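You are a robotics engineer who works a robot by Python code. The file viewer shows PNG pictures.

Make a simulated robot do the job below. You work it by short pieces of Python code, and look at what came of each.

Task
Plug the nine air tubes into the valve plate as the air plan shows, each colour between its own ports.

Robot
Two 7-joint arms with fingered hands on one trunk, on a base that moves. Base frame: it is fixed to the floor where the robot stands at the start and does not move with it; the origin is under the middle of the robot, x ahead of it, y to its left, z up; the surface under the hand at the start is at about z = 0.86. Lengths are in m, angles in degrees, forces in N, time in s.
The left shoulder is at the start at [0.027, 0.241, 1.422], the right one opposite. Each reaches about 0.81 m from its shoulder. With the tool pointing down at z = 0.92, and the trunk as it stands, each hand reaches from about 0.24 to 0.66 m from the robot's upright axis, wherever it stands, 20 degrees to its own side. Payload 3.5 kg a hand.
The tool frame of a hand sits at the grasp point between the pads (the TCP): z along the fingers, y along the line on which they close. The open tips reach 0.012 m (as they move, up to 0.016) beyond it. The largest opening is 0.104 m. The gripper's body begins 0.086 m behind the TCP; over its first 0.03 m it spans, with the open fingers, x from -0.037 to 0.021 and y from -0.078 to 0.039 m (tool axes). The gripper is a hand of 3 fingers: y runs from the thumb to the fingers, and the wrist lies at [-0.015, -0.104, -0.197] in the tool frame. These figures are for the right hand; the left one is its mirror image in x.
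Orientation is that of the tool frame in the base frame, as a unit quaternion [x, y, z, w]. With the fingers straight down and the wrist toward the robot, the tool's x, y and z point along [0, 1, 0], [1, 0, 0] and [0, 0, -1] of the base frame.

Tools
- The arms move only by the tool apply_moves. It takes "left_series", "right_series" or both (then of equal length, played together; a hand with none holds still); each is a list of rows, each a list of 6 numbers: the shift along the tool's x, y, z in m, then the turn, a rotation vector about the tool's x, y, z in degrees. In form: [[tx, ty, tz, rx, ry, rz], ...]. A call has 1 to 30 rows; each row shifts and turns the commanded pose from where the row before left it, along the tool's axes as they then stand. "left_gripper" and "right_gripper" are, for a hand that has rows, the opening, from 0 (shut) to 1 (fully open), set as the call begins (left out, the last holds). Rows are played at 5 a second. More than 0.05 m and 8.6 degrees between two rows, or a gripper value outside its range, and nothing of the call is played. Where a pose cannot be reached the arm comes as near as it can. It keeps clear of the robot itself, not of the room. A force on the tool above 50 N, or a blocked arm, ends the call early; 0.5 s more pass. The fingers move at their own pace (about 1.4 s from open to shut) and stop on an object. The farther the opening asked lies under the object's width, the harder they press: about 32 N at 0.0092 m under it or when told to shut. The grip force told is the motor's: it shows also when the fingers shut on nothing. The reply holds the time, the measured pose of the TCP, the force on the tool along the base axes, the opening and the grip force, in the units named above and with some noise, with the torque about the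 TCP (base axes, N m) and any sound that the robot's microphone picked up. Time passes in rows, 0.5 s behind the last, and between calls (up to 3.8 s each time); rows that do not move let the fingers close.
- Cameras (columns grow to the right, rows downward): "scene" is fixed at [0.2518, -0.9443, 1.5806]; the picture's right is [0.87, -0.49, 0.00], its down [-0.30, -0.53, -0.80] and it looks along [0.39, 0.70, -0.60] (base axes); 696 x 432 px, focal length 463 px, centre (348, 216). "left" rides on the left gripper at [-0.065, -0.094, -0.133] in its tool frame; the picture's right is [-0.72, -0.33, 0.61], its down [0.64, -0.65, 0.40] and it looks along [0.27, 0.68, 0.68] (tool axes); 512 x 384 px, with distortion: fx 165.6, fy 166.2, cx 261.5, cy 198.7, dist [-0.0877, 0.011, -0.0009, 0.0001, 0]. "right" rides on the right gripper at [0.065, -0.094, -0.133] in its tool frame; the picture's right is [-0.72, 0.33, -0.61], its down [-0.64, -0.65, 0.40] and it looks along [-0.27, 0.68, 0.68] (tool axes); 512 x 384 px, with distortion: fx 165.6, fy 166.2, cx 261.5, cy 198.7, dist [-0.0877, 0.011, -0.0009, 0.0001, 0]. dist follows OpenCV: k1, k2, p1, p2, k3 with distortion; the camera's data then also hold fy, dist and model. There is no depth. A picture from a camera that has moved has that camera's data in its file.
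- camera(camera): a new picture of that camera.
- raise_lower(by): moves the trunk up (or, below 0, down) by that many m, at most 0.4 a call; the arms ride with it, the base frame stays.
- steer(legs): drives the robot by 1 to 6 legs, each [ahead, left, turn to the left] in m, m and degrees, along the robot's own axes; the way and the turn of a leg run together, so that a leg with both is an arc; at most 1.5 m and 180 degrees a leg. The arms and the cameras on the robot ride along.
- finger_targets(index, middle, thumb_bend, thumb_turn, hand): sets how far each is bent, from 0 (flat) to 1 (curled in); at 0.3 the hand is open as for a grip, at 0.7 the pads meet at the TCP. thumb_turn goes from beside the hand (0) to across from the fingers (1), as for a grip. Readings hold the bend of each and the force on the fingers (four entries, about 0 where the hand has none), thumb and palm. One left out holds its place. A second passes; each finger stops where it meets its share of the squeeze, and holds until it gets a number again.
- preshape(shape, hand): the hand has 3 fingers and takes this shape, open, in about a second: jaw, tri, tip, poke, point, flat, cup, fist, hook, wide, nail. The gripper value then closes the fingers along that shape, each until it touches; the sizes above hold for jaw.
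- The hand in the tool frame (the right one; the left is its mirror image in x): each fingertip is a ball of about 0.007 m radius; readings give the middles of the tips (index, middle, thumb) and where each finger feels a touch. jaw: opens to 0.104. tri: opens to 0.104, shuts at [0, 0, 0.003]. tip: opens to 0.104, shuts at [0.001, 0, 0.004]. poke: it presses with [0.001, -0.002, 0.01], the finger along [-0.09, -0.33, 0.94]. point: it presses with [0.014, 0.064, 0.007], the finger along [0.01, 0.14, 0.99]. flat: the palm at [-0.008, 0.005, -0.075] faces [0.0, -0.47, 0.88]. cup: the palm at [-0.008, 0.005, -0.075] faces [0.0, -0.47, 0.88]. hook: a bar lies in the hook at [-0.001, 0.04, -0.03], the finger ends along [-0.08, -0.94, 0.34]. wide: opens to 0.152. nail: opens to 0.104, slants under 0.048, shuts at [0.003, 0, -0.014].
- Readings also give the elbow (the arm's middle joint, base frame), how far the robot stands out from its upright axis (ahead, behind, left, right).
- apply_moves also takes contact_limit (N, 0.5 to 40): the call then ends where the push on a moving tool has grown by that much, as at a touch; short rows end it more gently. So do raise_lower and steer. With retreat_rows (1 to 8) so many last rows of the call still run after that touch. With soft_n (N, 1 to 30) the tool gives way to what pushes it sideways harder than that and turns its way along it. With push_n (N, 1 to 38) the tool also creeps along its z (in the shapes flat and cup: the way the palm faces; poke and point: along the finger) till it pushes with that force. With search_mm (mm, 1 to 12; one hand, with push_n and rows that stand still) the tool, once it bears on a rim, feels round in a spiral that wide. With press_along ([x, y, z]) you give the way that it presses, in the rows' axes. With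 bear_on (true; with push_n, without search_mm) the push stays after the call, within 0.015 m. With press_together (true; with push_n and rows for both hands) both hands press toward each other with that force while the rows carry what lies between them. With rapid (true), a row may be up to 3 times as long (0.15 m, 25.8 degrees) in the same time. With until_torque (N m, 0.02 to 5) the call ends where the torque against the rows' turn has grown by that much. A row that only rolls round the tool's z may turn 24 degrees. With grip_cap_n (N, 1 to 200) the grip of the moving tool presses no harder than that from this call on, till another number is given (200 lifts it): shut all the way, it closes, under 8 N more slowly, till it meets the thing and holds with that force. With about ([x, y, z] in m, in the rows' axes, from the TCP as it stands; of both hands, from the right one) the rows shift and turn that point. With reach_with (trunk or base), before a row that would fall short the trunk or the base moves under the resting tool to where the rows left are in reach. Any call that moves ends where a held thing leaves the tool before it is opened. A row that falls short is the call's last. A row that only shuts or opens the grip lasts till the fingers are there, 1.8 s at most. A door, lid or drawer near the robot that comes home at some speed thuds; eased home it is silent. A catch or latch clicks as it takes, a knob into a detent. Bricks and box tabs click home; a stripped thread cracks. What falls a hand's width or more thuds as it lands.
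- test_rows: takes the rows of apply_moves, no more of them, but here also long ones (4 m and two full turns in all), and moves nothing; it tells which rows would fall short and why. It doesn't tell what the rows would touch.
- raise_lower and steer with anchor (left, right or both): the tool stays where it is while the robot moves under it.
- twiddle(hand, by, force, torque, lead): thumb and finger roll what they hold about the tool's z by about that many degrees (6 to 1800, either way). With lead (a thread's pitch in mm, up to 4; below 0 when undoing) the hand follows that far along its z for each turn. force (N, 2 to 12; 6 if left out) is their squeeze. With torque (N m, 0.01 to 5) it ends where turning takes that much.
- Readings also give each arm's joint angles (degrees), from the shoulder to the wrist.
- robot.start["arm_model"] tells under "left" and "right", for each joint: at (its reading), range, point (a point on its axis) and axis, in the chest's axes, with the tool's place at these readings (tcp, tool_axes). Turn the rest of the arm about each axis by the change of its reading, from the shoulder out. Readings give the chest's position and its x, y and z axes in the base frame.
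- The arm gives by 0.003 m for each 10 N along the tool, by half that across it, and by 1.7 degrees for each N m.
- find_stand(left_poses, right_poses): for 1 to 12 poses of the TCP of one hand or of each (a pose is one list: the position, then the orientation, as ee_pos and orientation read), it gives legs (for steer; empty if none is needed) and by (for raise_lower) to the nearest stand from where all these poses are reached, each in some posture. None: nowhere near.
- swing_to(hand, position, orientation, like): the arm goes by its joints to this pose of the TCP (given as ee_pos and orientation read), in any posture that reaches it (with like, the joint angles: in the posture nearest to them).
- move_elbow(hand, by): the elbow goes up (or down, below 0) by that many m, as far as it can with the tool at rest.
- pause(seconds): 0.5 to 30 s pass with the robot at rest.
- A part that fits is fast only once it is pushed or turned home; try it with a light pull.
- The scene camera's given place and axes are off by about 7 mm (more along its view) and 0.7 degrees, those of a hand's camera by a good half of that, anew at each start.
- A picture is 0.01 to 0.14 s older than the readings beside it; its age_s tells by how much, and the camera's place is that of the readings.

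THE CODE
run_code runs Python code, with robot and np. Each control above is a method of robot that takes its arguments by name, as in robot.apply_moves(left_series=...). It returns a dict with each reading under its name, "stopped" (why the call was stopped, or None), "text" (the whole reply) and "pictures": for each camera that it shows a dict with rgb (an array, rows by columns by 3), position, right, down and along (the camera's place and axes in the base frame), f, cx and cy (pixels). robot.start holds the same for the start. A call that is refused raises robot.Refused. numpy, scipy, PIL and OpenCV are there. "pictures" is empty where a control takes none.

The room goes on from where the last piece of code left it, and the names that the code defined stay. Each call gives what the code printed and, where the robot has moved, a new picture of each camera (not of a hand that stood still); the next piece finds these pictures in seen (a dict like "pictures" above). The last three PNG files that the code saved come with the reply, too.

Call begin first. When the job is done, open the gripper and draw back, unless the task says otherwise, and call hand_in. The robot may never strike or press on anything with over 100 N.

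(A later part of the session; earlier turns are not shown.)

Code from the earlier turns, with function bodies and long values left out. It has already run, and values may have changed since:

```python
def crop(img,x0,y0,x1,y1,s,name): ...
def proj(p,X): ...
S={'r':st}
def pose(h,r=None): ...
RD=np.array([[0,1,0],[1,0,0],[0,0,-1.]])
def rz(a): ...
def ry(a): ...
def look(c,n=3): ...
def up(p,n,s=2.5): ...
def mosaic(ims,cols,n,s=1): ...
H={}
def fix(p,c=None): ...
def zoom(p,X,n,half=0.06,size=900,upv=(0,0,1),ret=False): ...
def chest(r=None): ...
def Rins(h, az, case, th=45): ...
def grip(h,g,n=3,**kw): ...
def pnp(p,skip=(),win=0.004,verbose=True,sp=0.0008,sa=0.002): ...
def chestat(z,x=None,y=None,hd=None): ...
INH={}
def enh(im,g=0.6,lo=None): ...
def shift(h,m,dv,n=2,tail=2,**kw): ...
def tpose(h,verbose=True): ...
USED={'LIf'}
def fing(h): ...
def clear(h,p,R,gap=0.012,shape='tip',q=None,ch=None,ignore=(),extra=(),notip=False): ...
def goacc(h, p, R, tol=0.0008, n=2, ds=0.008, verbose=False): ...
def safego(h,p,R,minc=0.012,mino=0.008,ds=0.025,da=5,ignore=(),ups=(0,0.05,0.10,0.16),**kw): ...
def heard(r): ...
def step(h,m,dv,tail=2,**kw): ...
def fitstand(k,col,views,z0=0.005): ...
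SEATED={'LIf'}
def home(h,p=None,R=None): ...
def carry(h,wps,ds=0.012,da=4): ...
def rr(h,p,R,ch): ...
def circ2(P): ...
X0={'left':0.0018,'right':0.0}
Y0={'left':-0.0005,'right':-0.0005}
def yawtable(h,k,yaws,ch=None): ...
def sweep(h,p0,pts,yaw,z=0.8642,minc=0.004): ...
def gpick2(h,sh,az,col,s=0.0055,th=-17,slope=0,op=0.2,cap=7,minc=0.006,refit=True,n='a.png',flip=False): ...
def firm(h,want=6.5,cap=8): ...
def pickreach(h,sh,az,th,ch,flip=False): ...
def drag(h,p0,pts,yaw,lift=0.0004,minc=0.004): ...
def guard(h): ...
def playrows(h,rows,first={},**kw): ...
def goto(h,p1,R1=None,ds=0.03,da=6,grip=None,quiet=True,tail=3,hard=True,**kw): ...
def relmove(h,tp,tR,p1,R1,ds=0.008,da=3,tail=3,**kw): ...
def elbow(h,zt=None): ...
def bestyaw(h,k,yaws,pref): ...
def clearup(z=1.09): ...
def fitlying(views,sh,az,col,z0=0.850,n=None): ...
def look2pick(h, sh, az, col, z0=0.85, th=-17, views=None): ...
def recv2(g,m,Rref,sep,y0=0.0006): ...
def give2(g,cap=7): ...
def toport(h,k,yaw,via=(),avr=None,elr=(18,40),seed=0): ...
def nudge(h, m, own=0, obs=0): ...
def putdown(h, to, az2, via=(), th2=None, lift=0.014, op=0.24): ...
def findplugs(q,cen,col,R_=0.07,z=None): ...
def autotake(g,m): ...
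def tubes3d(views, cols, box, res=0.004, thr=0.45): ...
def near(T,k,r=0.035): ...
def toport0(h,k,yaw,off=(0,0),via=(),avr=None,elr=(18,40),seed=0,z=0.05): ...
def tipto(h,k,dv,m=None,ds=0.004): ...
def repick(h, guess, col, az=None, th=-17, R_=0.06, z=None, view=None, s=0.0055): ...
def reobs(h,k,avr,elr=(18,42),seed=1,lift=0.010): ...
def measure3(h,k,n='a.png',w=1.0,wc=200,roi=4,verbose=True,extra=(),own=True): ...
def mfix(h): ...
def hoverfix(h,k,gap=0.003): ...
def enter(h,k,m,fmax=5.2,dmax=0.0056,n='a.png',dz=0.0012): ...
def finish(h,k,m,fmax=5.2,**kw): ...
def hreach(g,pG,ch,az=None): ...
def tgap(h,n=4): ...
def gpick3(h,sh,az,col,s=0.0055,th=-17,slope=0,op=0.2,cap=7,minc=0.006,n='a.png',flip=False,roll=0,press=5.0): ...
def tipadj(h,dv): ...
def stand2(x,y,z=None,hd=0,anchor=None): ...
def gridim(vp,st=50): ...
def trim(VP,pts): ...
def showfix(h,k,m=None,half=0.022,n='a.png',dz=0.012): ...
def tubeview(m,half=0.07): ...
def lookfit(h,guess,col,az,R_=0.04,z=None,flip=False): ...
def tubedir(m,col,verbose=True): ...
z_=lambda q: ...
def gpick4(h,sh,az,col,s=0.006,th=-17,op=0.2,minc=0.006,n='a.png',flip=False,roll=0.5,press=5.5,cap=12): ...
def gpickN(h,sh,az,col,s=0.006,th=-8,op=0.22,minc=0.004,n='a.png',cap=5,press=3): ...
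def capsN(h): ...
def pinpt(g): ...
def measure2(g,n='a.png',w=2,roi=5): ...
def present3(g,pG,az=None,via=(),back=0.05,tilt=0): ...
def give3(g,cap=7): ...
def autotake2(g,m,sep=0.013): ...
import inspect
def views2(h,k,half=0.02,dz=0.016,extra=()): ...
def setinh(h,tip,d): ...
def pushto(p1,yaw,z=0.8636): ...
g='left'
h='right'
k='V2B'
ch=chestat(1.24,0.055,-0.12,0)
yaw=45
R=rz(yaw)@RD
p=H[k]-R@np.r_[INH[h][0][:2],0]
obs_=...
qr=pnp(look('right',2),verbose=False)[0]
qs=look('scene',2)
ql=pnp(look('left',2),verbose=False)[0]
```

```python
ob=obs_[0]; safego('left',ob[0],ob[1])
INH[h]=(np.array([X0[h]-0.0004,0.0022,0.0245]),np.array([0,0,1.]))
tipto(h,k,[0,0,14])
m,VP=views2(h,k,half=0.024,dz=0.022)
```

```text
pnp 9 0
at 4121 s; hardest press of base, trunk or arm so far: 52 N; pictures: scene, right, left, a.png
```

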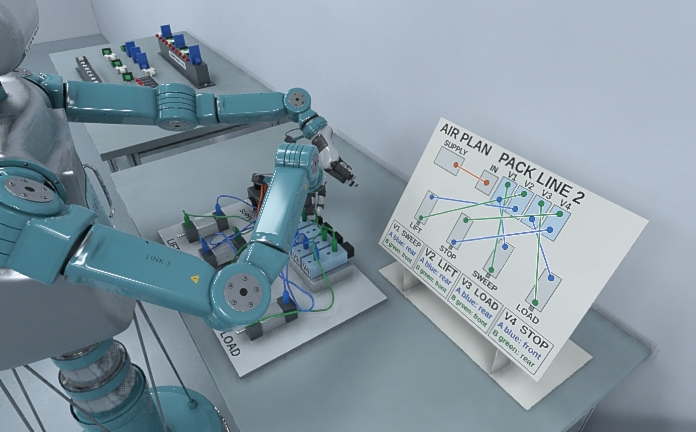

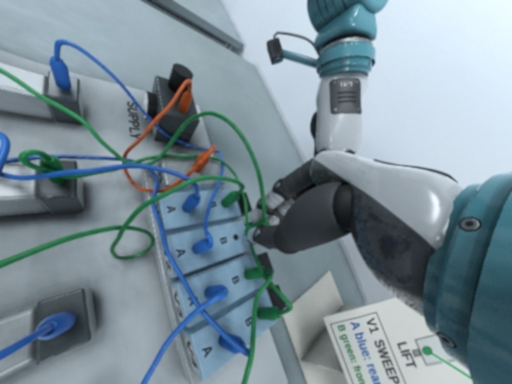

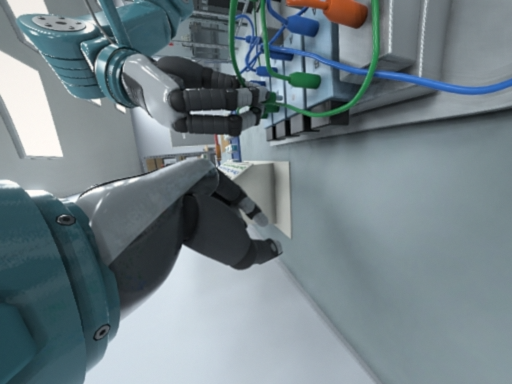

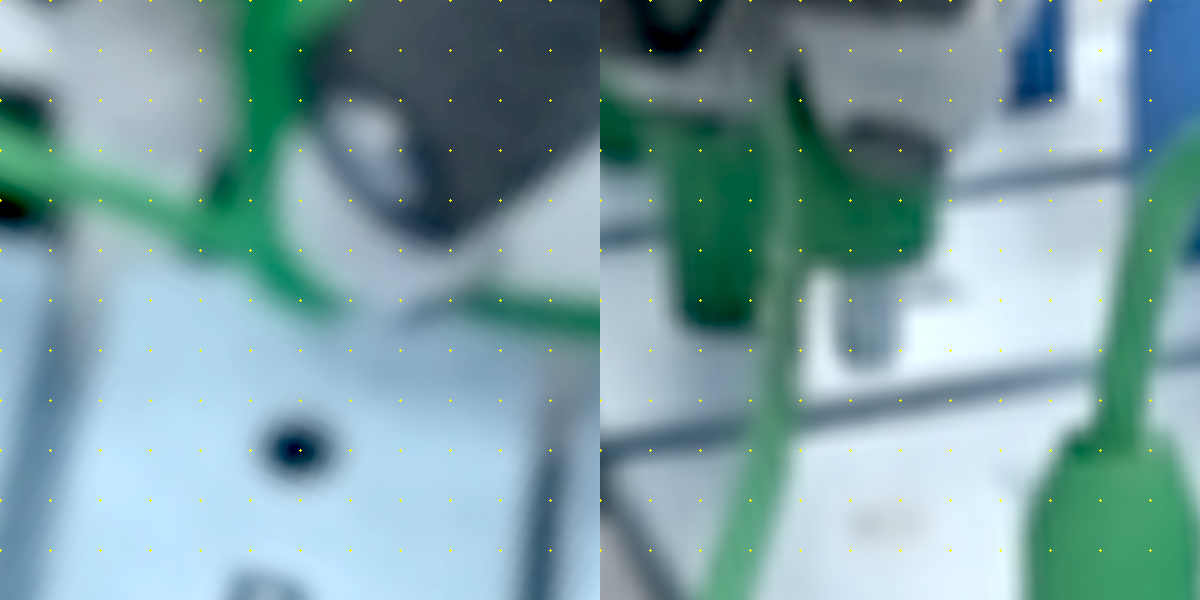

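```python
hp=[proj(vp,H[k][None])[0] for vp in VP]; print(hp)
dv=[hp[0]-np.array([297,449]),hp[1]-np.array([288,523])]
tp_=trim(VP,[np.array([314,336])+dv[0],np.array([267,368])+dv[1]]); print(tp_,np.round((tp_[0]-H[k])*1e3,1))
sh_=trim(VP,[np.array([316,262])+dv[0],np.array([268,245])+dv[1]]); print(sh_,np.round((sh_[0]-H[k])*1e3,1))
setinh(h,tp_[0],[0.0,0,-1])
m=showfix(h,k,half=0.028,dz=0.022)
```

```text
[array([299.5   , 450.0445]), array([299.5   , 538.6396])]
(array([ 0.6004, -0.1721,  0.9348]), [3.124752975803125, 3.1885669741387694]) [ 1.8 -0.9 14.4]
(array([ 0.6001, -0.1724,  0.9455]), [1.39821888815657, 1.3888133074140256]) [ 1.4 -1.1 25.1]
[ 1.1  2.6 22.7] [-0.007 -0.006  1.   ]
pnp 9 0 tip [ 1.8 -0.9 14.4] [-0. -0. -1.]
at 4121 s; hardest press of base, trunk or arm so far: 52 N; pictures: a.png
```

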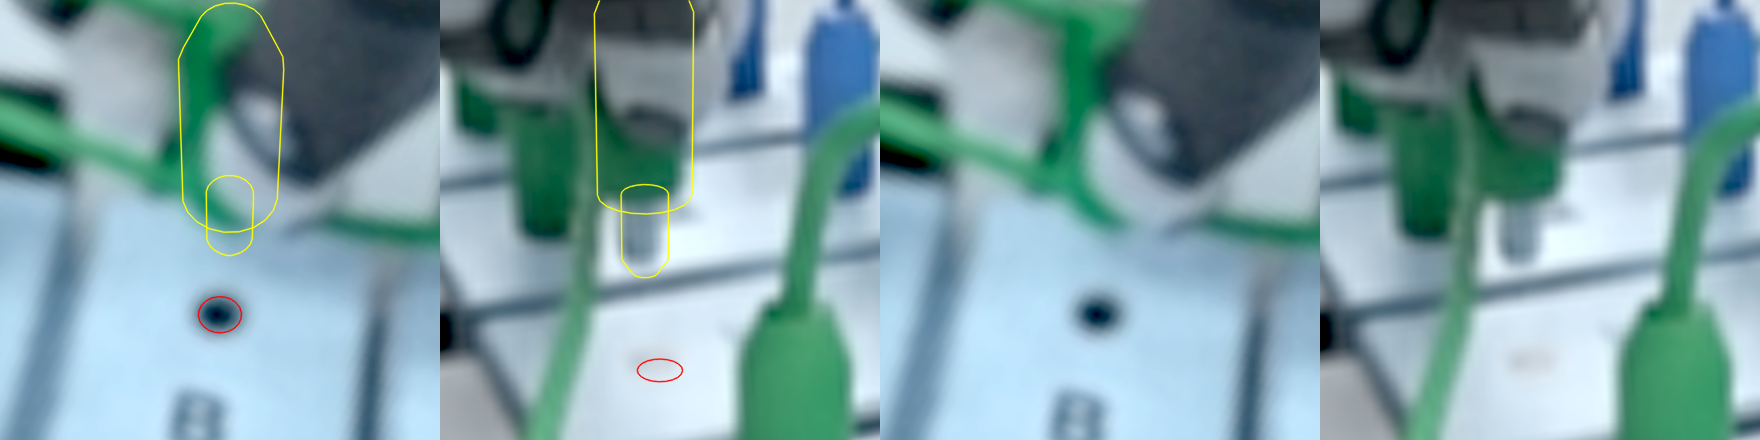

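```python
p_,R_=pose('left'); goto('left',p_+[-0.012,0,0.03],R_)
m=hoverfix(h,k); m=showfix(h,k,m)
```

```text
pnp 8 0 tip [-0.1  0.   2.8] [-0.002 -0.    -1.   ]
at 4124 s; hardest press of base, trunk or arm so far: 52 N; pictures: scene, right, left, a.png
```

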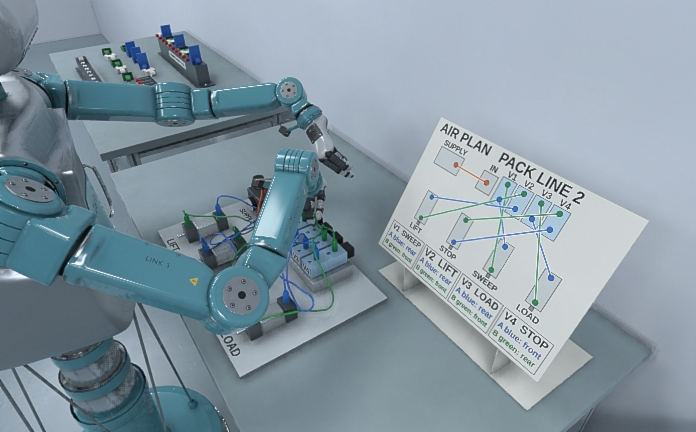

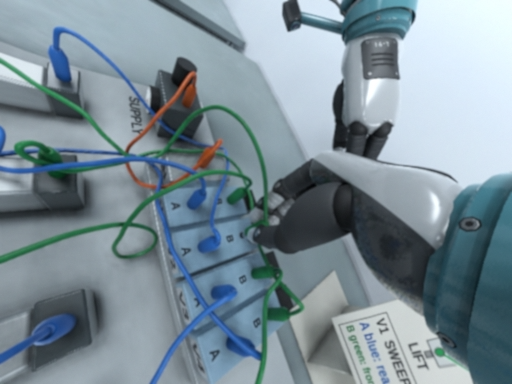

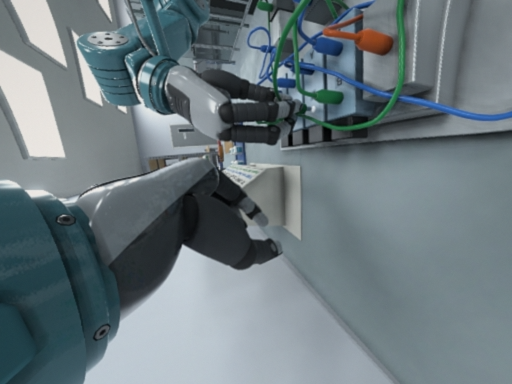

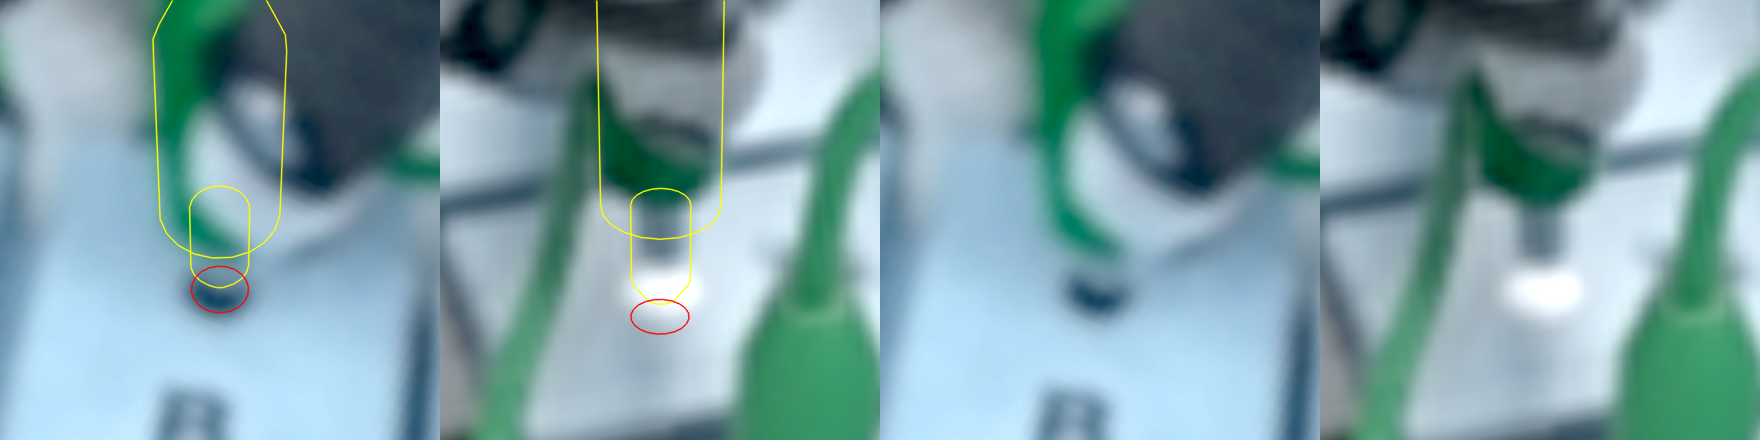

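```python
m=tipadj(h,[0.3,0,0.6])
m=finish(h,k,m,yaw=45)
```

```text
[0.3, 0.0, 2.3] F-0.0 | [0.2, 0.0, 1.3] F-0.1 | [0.1, -0.0, 0.3] F0.1 | [0.3, 0.0, -0.5] F0.2 | [0.1, 0.5, -1.8] F1.3 | [0.2, 0.6, -2.6] F2.5 | [0.1, 0.3, -3.2] F3.1 | [0.5, -0.0, -4.0] F4.4 | [0.3, -0.0, -5.2] F4.3 | [-0.0, 0.3, -5.9] F5.5 [] 
tips=[[0.0076, 0.0101, 0.0038], [-0.009, 0.0095, 0.0035], [0.0, -0.0083, 0.0029]] ff=[4.1, 5.6, 0.1, 0.0, 7.0, 0.1] g=6.9 w=0.002 F=[2.0, 0.1, 6.0] [-0.4  2.7 11. ]
at [ 0.3 -0.2 -0.4] [0.0, 0.0, 0.0, 0.0, 0.1, 0.0]
tips=[[0.0092, 0.0098, 0.0051], [-0.0088, 0.0069, 0.0036], [0.0002, -0.0121, 0.0032]] ff=[3.6, 0.7, 0.0, 0.0, 4.9, 0.1] g=5.1 w=0.0046 F=[1.7, -0.1, 0.6] [ 1.5  0.2 12.3]
[0.2, -0.5, 25.6] F[0.6, -2.2, 1.2] c[2.4, 2.6, 11.7] | [0.5, -0.5, 25.2] F[-0.3, -1.2, 3.6] c[1.9, 3.6, 11.3] | [0.4, -0.2, 24.8] F[0.4, -2.8, 6.6] c[1.9, 3.6, 11.3] | [0.6, -0.2, 24.5] F[-0.8, -1.4, 8.6] c[1.9, 3.6, 11.3] | [0.5, -0.4, 24.2] F[-1.5, -1.0, 9.9] c[1.9, 3.6, 11.3] | [0.4, -0.1, 23.8] F[-1.8, -3.4, 14.3] c[1.9, 3.6, 11.3] | [0.1, 0.0, 23.2] F[-0.4, -1.9, 16.5] c[1.9, 3.6, 11.3] | [0.3, -0.1, 22.6] F[-1.8, -3.2, 18.4] c[1.9, 3.6, 11.3] | [0.2, -0.2, 22.0] F[-2.3, -3.4, 20.3] c[1.9, 3.6, 11.3] | [-0.1, -0.5, 19.8] F[-2.2, -3.2, 20.7] c[0.8, 4.7, 11.5]
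no snap tips=[[0.0102, 0.0113, 0.0047], [-0.0096, -0.0002, 0.0], [-0.0025, -0.0063, 0.001]] ff=[10.9, 5.1, 0.1, 0.1, 19.3, 0.1] g=14.2 w=0.0034 F=[-2.2, -3.2, 20.7]
Traceback (most recent call last):
  File "code393", line 2, in <module>
    m=finish(h,k,m,yaw=45)
  File "code206", line 23, in finish
    if not ok: raise Stop('no snap')
               ^^^^^^^^^^^^^^^^^^^^^
Stop: no snap
at 4150 s; hardest press of base, trunk or arm so far: 52 N; pictures: scene, right, b.png, a.png
```

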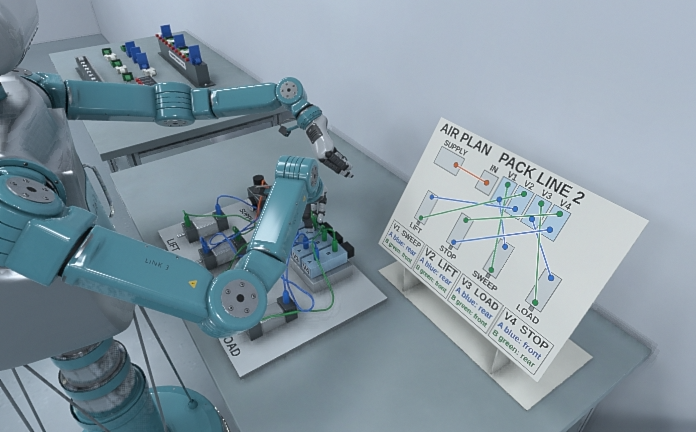

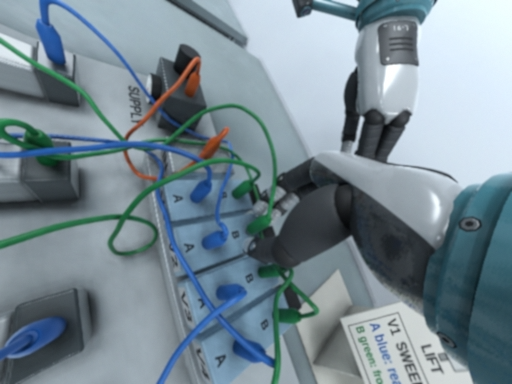

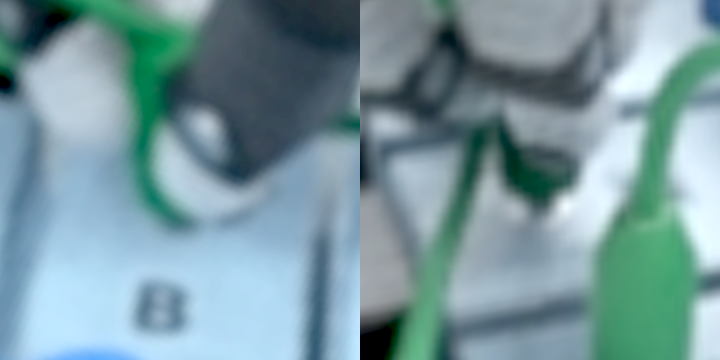

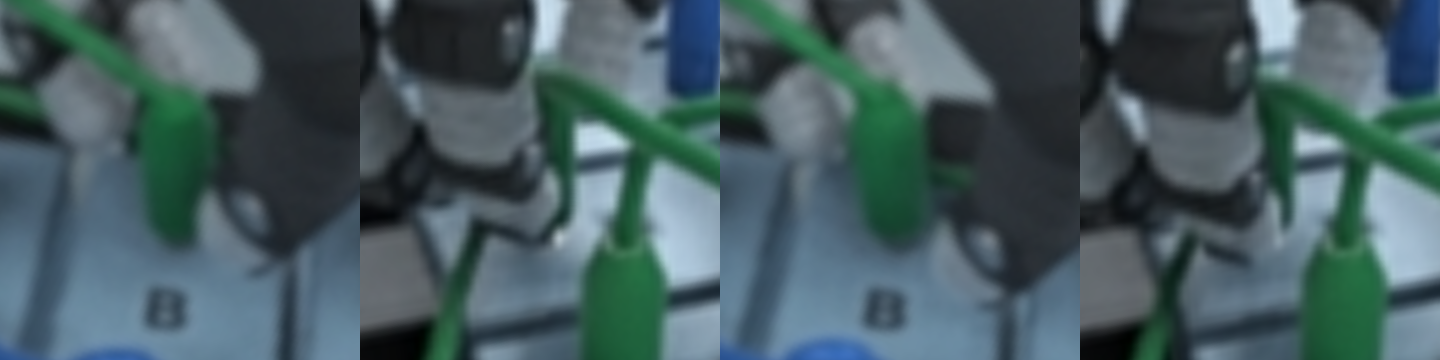

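```python
mm=tpose(h,False); shift(h,mm,[0,0,0.06],n=8,tail=2)
qr=pnp(look('right',4),verbose=False)[0]; qs=look('scene',4); ql=pnp(look('left',4),verbose=False)[0]
mosaic([enh(zoom(q,H[k]+[0,0,0.014],None,0.035,600)['rgb'],0.8) for q in(qr,ql,qs)],3,'a.png')
```

```text
shift None [0.5996, -0.1765, 0.998] tips=[[0.009, 0.02, 0.004], [-0.0091, 0.0198, 0.0041], [-0.0002, -0.0209, 0.0032]] ff=[0.1, 0.0, 0.1, 0.0, 0.0, 0.1] g=0.0 w=0.0274 F=[0.6, 0.7, 0.2] []
at 4152 s; hardest press of base, trunk or arm so far: 52 N; pictures: scene, right, a.png
```

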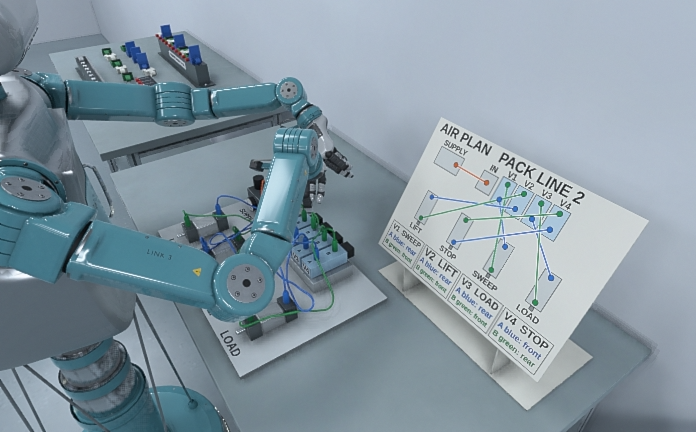

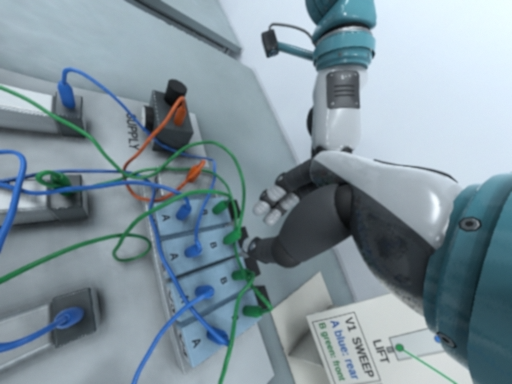

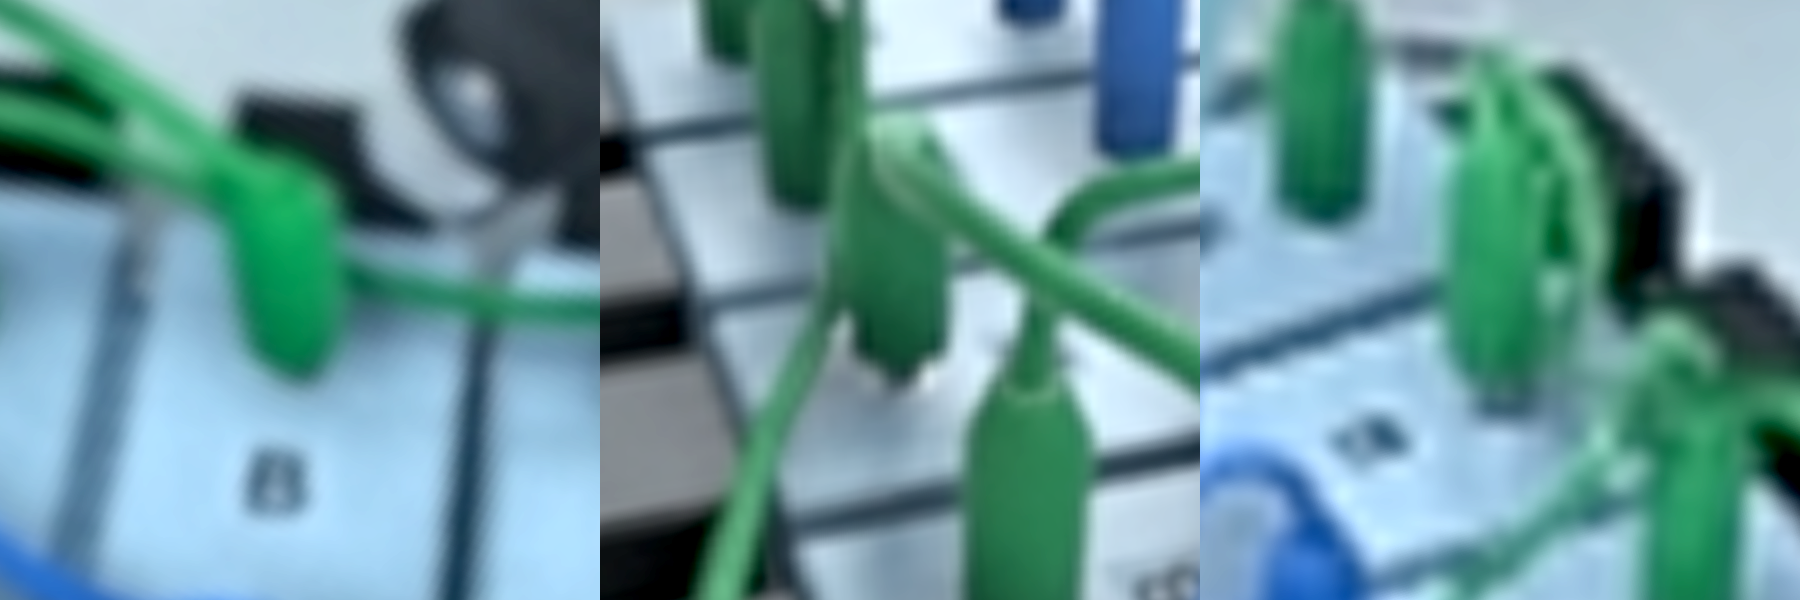

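```python
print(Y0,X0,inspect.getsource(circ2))
shs,ds_,ims=fitstand(k,'g',[qr]);
yaw=48; RT=rz(yaw)@RD; ax=H[k]-RT@[X0[h],0.0006,0]; tgt=ax+[0,0,0.0048+0.0165+0.004]
grip(h,0.2,3,grip_cap_n=200)
mm=tpose(h,False); relmove(h,mm['tp'],mm['tR'],tgt+[0,0.001,0.02],RT,ds=0.006)
mm=tpose(h,False); relmove(h,mm['tp'],mm['tR'],tgt,RT,ds=0.004); mm=goacc(h,tgt,RT,tol=0.0006,n=3); mm=tpose(h,False)
print('at',np.round((mm['tp']-tgt)*1e3,1),S['r'][h+'_finger forces'],S['r'][h+'_force'])
r=grip(h,0.0,9,grip_cap_n=4); print(fing(h),circ2(r[h+'_fingertips']),r.get(h+'_touch'),r[h+'_mean force'])
r=grip(h,0.0,4,grip_cap_n=8); print(fing(h),circ2(r[h+'_fingertips']),r.get(h+'_touch'),r[h+'_mean force'])
mm=tpose(h,False); ql=pnp(look('left',3),verbose=False)[0]
mosaic([enh(zoom(q,H[k]+[0,0,0.014],None,0.03,500)['rgb'],0.8) for q in(mm['qa'],ql)],2,'a.png')
```

```text
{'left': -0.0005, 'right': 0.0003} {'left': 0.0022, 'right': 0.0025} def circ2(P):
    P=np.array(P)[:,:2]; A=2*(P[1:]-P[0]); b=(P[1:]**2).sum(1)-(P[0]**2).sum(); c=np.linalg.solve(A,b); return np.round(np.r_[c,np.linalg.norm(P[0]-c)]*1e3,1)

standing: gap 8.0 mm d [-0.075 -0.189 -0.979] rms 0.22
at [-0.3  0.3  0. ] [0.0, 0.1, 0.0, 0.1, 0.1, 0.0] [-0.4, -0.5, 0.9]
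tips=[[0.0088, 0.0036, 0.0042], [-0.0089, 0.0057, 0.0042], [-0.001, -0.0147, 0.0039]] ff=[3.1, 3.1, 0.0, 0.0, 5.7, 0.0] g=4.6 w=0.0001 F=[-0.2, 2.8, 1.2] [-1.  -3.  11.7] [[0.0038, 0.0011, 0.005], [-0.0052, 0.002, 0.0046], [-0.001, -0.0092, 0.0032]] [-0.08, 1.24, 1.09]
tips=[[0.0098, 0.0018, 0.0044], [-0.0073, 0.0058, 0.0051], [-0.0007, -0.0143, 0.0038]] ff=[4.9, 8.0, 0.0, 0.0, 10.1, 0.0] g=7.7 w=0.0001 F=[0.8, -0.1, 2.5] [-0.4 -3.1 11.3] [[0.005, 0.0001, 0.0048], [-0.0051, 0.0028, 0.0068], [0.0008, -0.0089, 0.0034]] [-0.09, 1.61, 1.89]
at 4164 s; hardest press of base, trunk or arm so far: 52 N; pictures: scene, right, a.png
```

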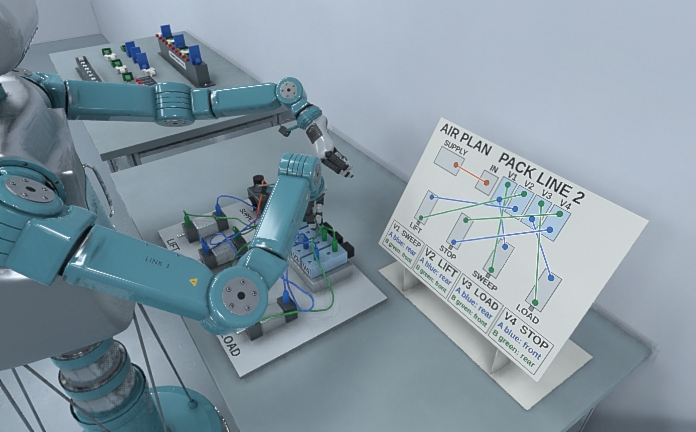

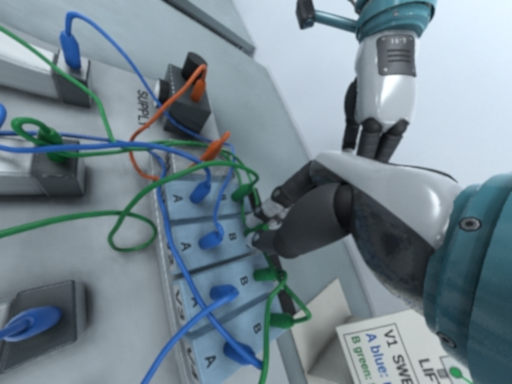

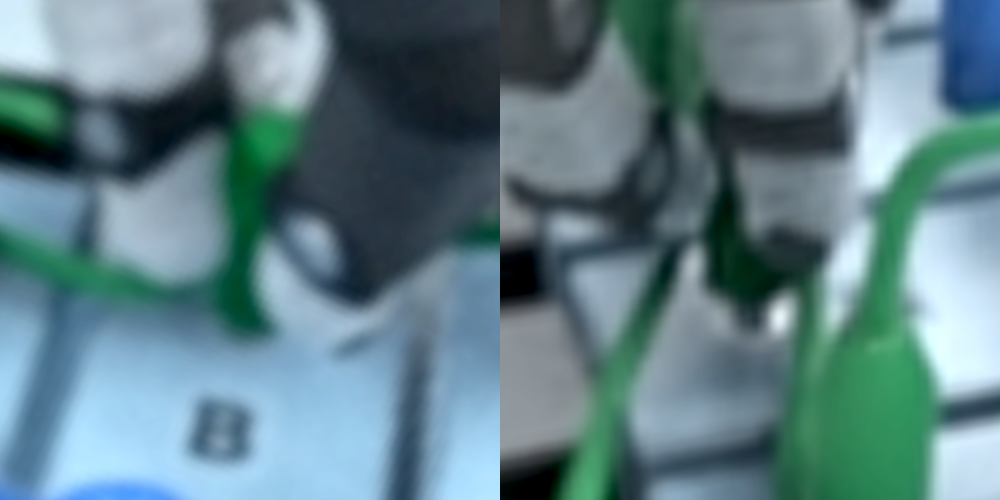

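```python
def cerr(h,k,r,mm):
    c=circ2(r[h+'_fingertips']); return mm['tp']+mm['tR']@np.array([c[0]*1e-3+X0[h],c[1]*1e-3+Y0[h],0.004])-H[k],c
hist=[]; ok=False
for i in range(3):
    mm=tpose(h,False); e,c=cerr(h,k,r,mm); print(np.round(e*1e3,1),c,r[h+'_force'],mm['qa']['npnp'])
    if np.linalg.norm(e[:2])<0.0007: break
    r=step(h,mm,np.r_[np.clip(-0.8*e[:2],-0.002,0.002),0],tail=3)
r=grip(h,0.0,3,grip_cap_n=14)
for i in range(14):
    mm=tpose(h,False); e,c=cerr(h,k,r,mm); F=np.array(r[h+'_force'])
    hist.append('%s F%s c%s'%(np.round(e*1e3,1).tolist(),np.round(F,1).tolist(),c.tolist()))
    if any('snap' in x for x in heard(r)): ok=True; break
    if r['stopped'] or F[2]>24 or e[2]<0.009 or abs(c[1])>5 or c[2]<9.3: break
    lat=-0.6*e[:2]*(np.linalg.norm(e[:2])>0.0007)*(mm['qa']['npnp']>=4)
    r=step(h,mm,np.r_[np.clip(lat,-0.0015,0.0015),-0.002],tail=1)
print(' | '.join(hist)); print('SNAP' if ok else 'no snap',fing(h))
F=S['r'][h+'_force'][2]
step(h,mm,[0,0,min(0.009,max(0,F-1.5)*0.00045)],tail=1)
grip(h,0.24,4,grip_cap_n=200)
mm=tpose(h,False); shift(h,mm,[0,0,0.06],n=8,tail=2)
qr=pnp(look('right',4),verbose=False)[0]; qs=look('scene',4); ql=pnp(look('left',4),verbose=False)[0]
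mosaic([enh(zoom(q,H[k]+[0,0,0.014],None,0.035,600)['rgb'],0.8) for q in(qr,ql,qs)],3,'a.png')
if ok: USED.add(k); SEATED.add(k)
```

```text
[-2.1 -2.3 21.9] [-0.4 -3.1 11.3] [0.8, -0.1, 2.5] 7
[-1.4 -1.2 21.9] [-0.4 -3.1 11.3] [-0.6, -0.7, 3.0] 7
[-0.3 -0.4 22. ] [-0.4 -3.1 11.3] [-0.7, -0.1, 0.4] 7
[1.2, 1.2, 22.4] F[-0.1, -0.7, 0.5] c[-0.4, -1.2, 11.2] | [0.8, 1.1, 22.1] F[-1.2, -0.5, 4.1] c[-0.2, -1.5, 10.4] | [0.9, 1.1, 21.9] F[-1.2, -1.9, 6.7] c[-0.2, -1.5, 10.4] | [0.8, 0.7, 21.3] F[-0.7, -1.6, 9.0] c[-0.2, -1.5, 10.4] | [0.4, 0.7, 20.2] F[-1.0, -1.0, 11.6] c[-0.2, -1.5, 10.4] | [0.3, 0.2, 19.5] F[-2.1, -1.2, 13.3] c[-0.2, -1.5, 10.4] | [0.4, 0.2, 16.0] F[-2.1, -0.3, 9.9] c[-0.2, -1.5, 10.4]
SNAP tips=[[0.0099, 0.0009, 0.0045], [-0.0078, 0.0056, 0.0051], [-0.0012, -0.0118, 0.0046]] ff=[9.2, 10.7, 0.1, 0.0, 17.8, 0.1] g=13.8 w=0.0001 F=[-2.1, -0.3, 9.9]
shift None [0.5998, -0.1737, 0.9975] tips=[[0.0077, 0.0199, 0.0037], [-0.0082, 0.0206, 0.0043], [-0.0005, -0.0207, 0.0028]] ff=[0.1, 0.0, 0.1, 0.1, 0.1, 0.0] g=0.1 w=0.0256 F=[-0.9, -0.8, -0.3] []
at 4175 s; hardest press of base, trunk or arm so far: 52 N; pictures: scene, right, a.png
```

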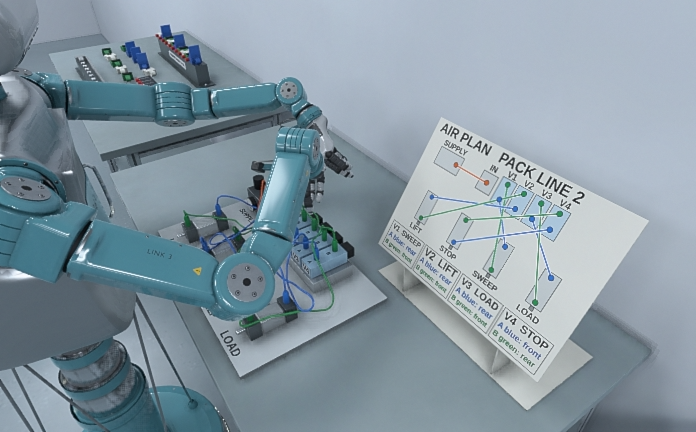

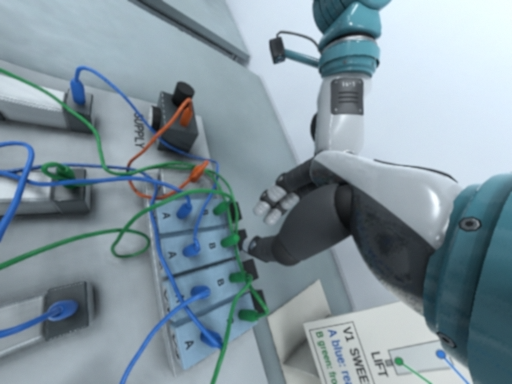

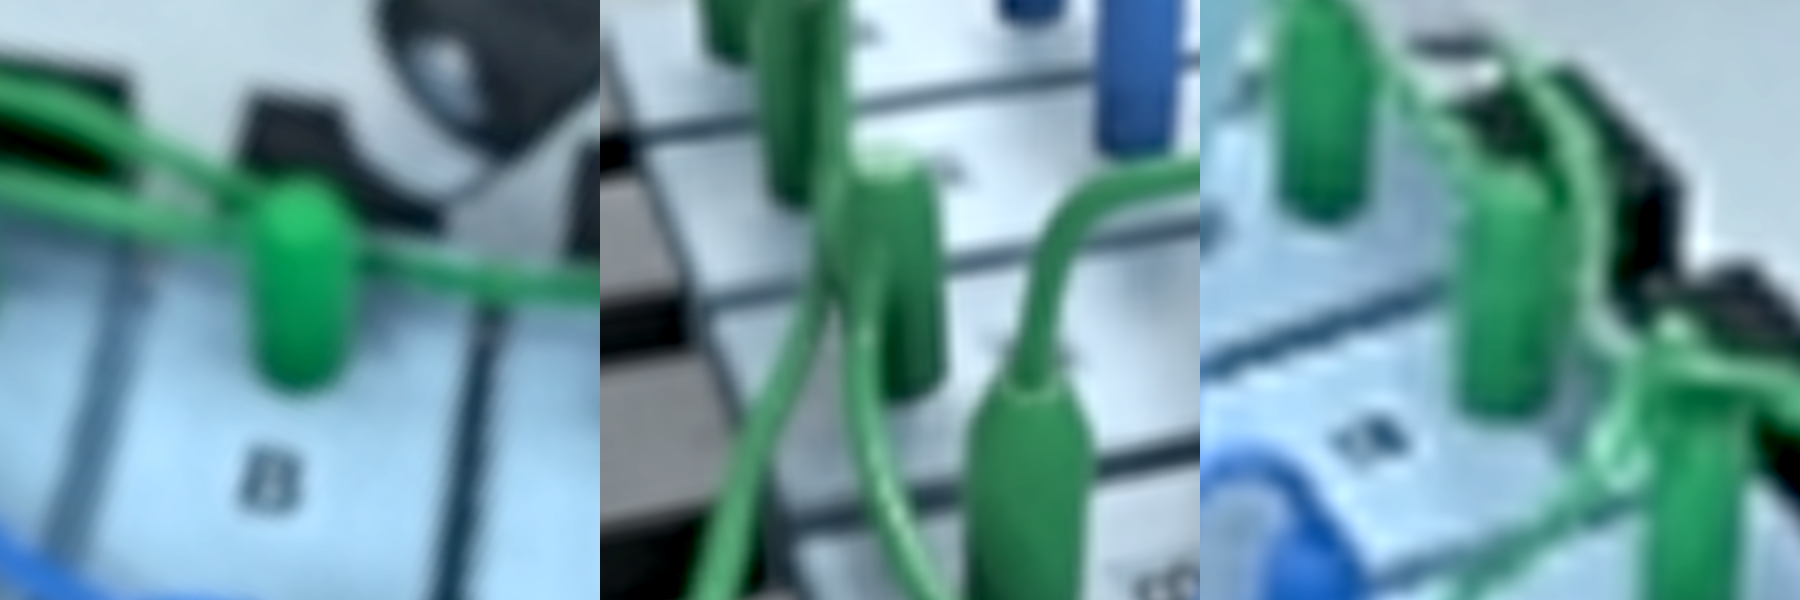

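```python
clearup(1.11)
home('right',[0.52,-0.28,1.12],Rins('right',90,2,60))
home('left',[0.52,0.12,1.12],Rins('left',-90,2,60))
print(len(SEATED),sorted(SEATED))
VIEWS=[]
def grab():
    for c in('left','right'):
        q=pnp(look(c,4),verbose=False)[0]; VIEWS.append(q); print(c,q['npnp'],np.round(q['position'],3))
stand2(-0.06,-0.12,1.26,0)
safego('right',[0.50,-0.26,1.03],Rins('right',90,2,85),minc=0.04)
safego('left',[0.50,-0.0,1.03],Rins('left',-90,2,85),minc=0.04)
grab()
VIEWS.append(fix(look('scene',4)))
up(VIEWS[0],'a.png',2.5); up(VIEWS[1],'b.png',2.5)
```

```text
elbow left None [0.2529, 0.3851, 1.1074] [46.0, 52.3, -16.5, 125.1, 68.5, -84.5, 56.7]
18 ['IN', 'LIf', 'LIr', 'LOf', 'LOr', 'STf', 'STr', 'SUP', 'SWf', 'SWr', 'V1A', 'V1B', 'V2A', 'V2B', 'V3A', 'V3B', 'V4A', 'V4B']
trunk None
steer None [-0.0558, -0.1236, -0.2]
[-0.023, -0.1191, 1.2605] [0.4125, 0.0903, 1.1396] [0.4113, -0.3104, 1.1376]
left 8 [ 0.41  -0.049  1.166]
right 6 [ 0.404 -0.208  1.161]
at 4196 s; hardest press of base, trunk or arm so far: 52 N; pictures: scene, right, left, a.png, b.png
```

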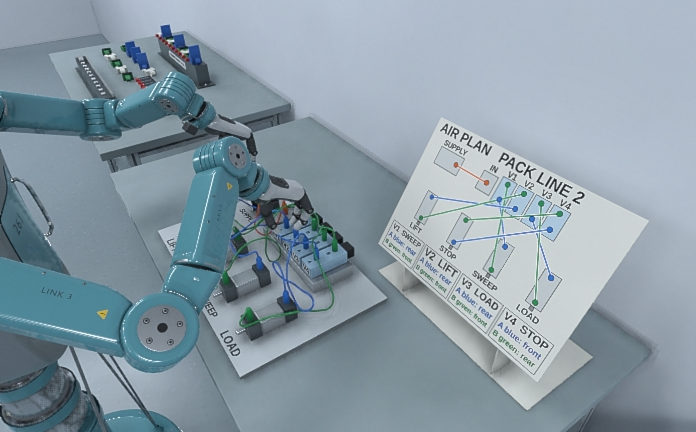

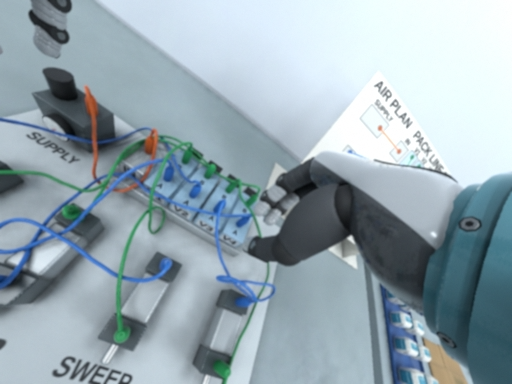

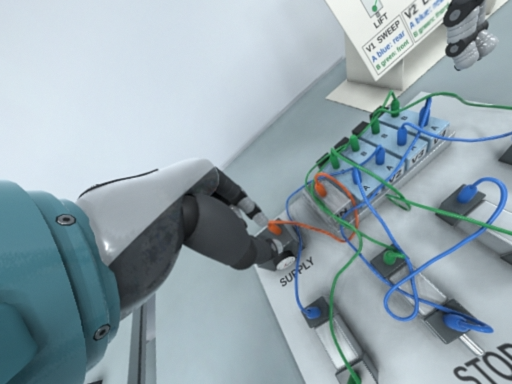

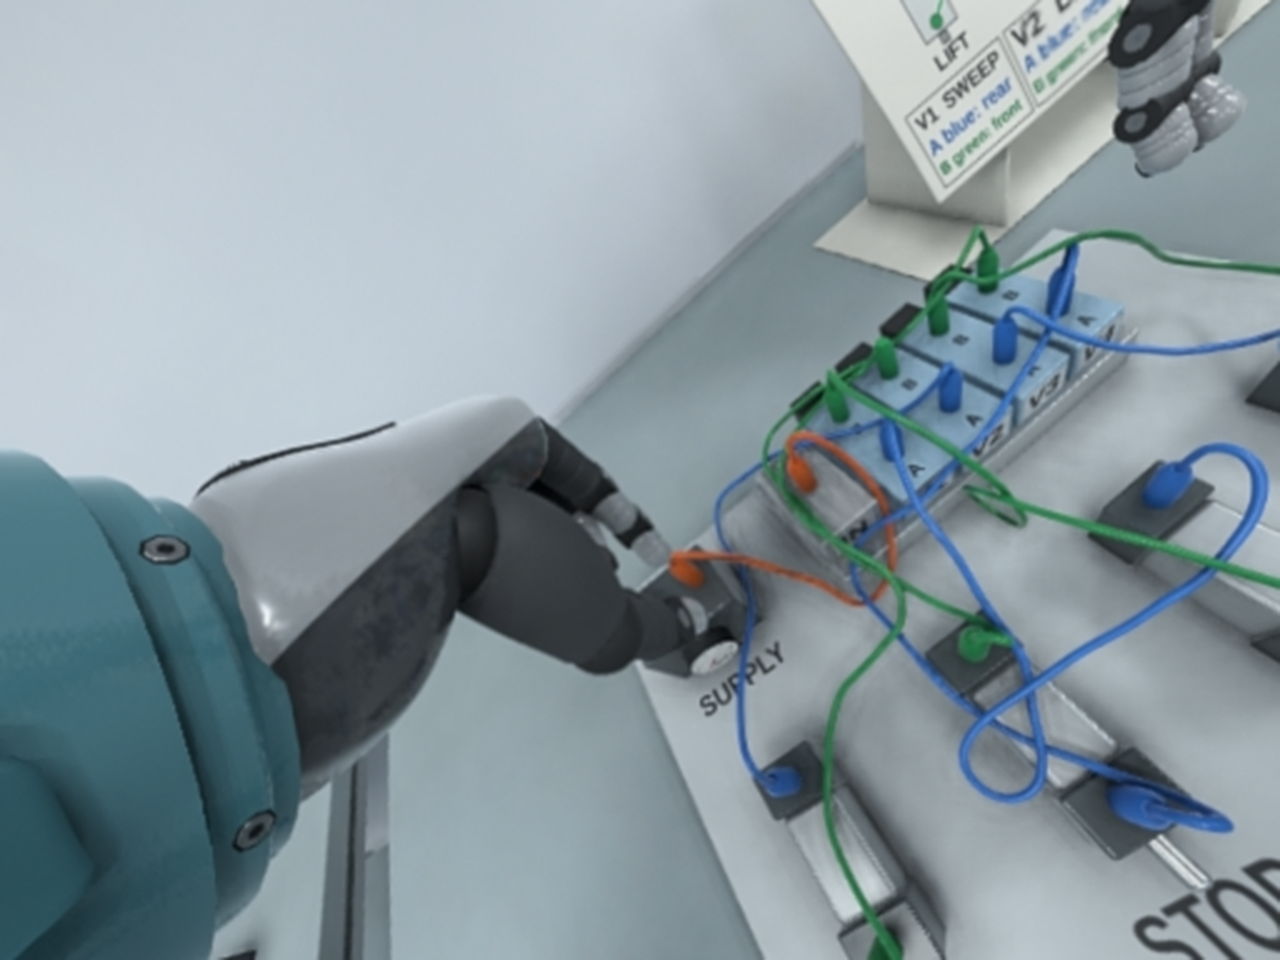

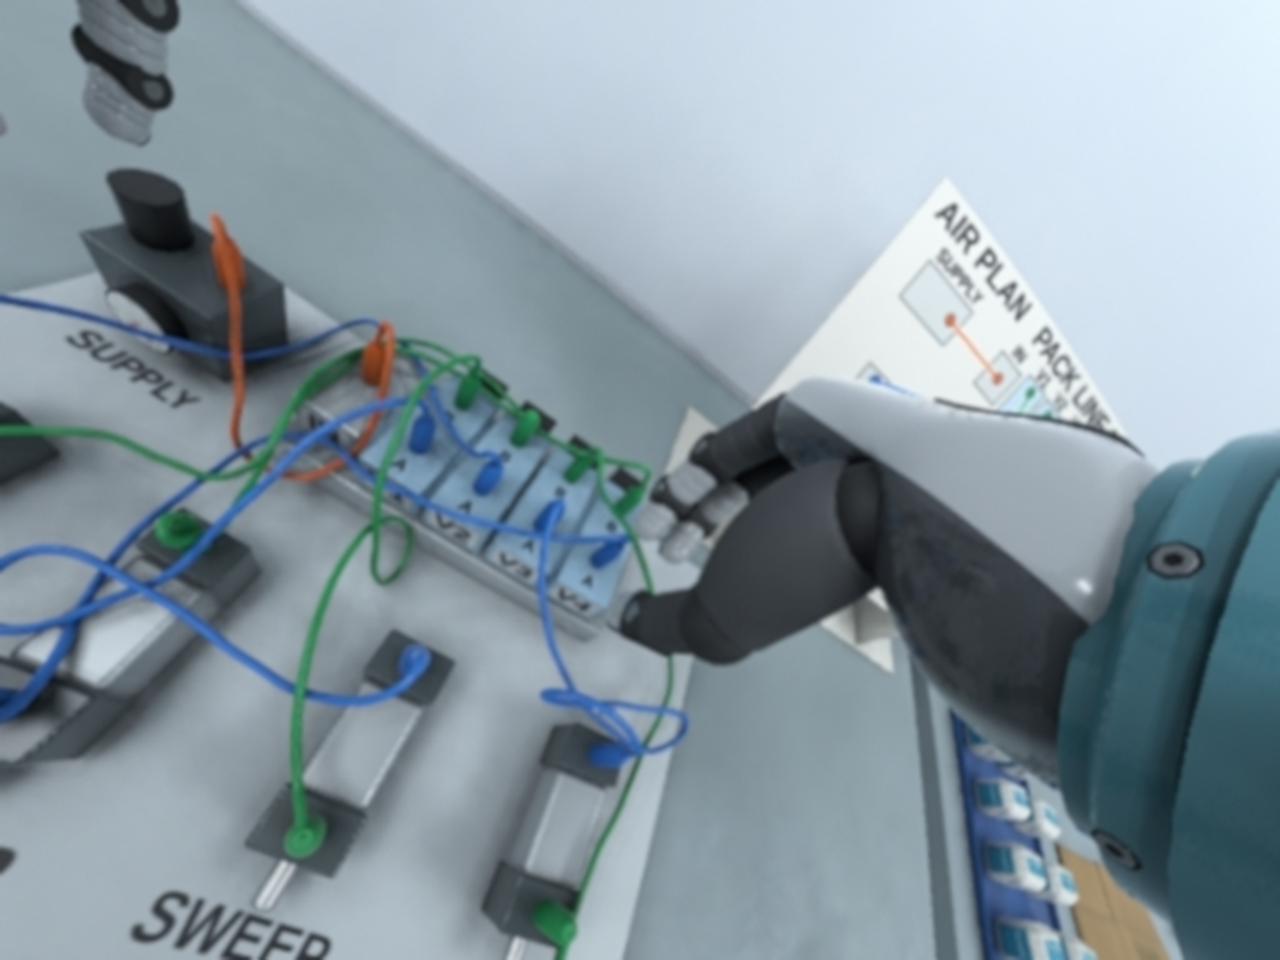

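```python
clearup(1.11)
home('right',[0.40,-0.42,1.12],Rins('right',90,2,60))
stand2(-0.30,-0.16,1.26,0)
COL={k:('o' if k in('IN','SUP') else 'b' if k in('V1A','V2A','V3A','V4A','SWr','LIr','LOr','STf') else 'g') for k in SEATED}
print(pose('left')[0],pose('right')[0])
VL=[]
for y in(-0.05,-0.24):
    R=rz(-20)@ry(-25)@RD
    p=np.array([0.27,y,1.0]); print(clear('left',p,R),rr('left',p,R,chest()))
    safego('left',p,R,minc=0.03)
    q=pnp(look('left',5),verbose=False)[0]; VL.append(q); print(q['npnp'],q['position'])
qs=pnp(look('scene',8),verbose=False)[0] if False else fix(look('scene',8))
up(VL[0],'a.png',2); up(VL[1],'b.png',2); crop(qs['rgb'],150,150,410,390,5,'c.png')
```

```text
steer None [-0.2883, -0.1571, -0.3]
[-0.2611, -0.1559, 1.2598] [0.2631, -0.0357, 1.1102] [0.1608, -0.4566, 1.1221]
[ 0.2631 -0.0357  1.1102] [ 0.1608 -0.4566  1.1221]
(100.0, 'tip', 'STf') 32
9 [ 0.1193 -0.0637  1.0793]
(103.6, 'tip', 'SWf') 26
7 [ 0.1181 -0.252   1.0809]
at 4208 s; hardest press of base, trunk or arm so far: 52 N; pictures: scene, right, left, a.png, b.png, c.png
```

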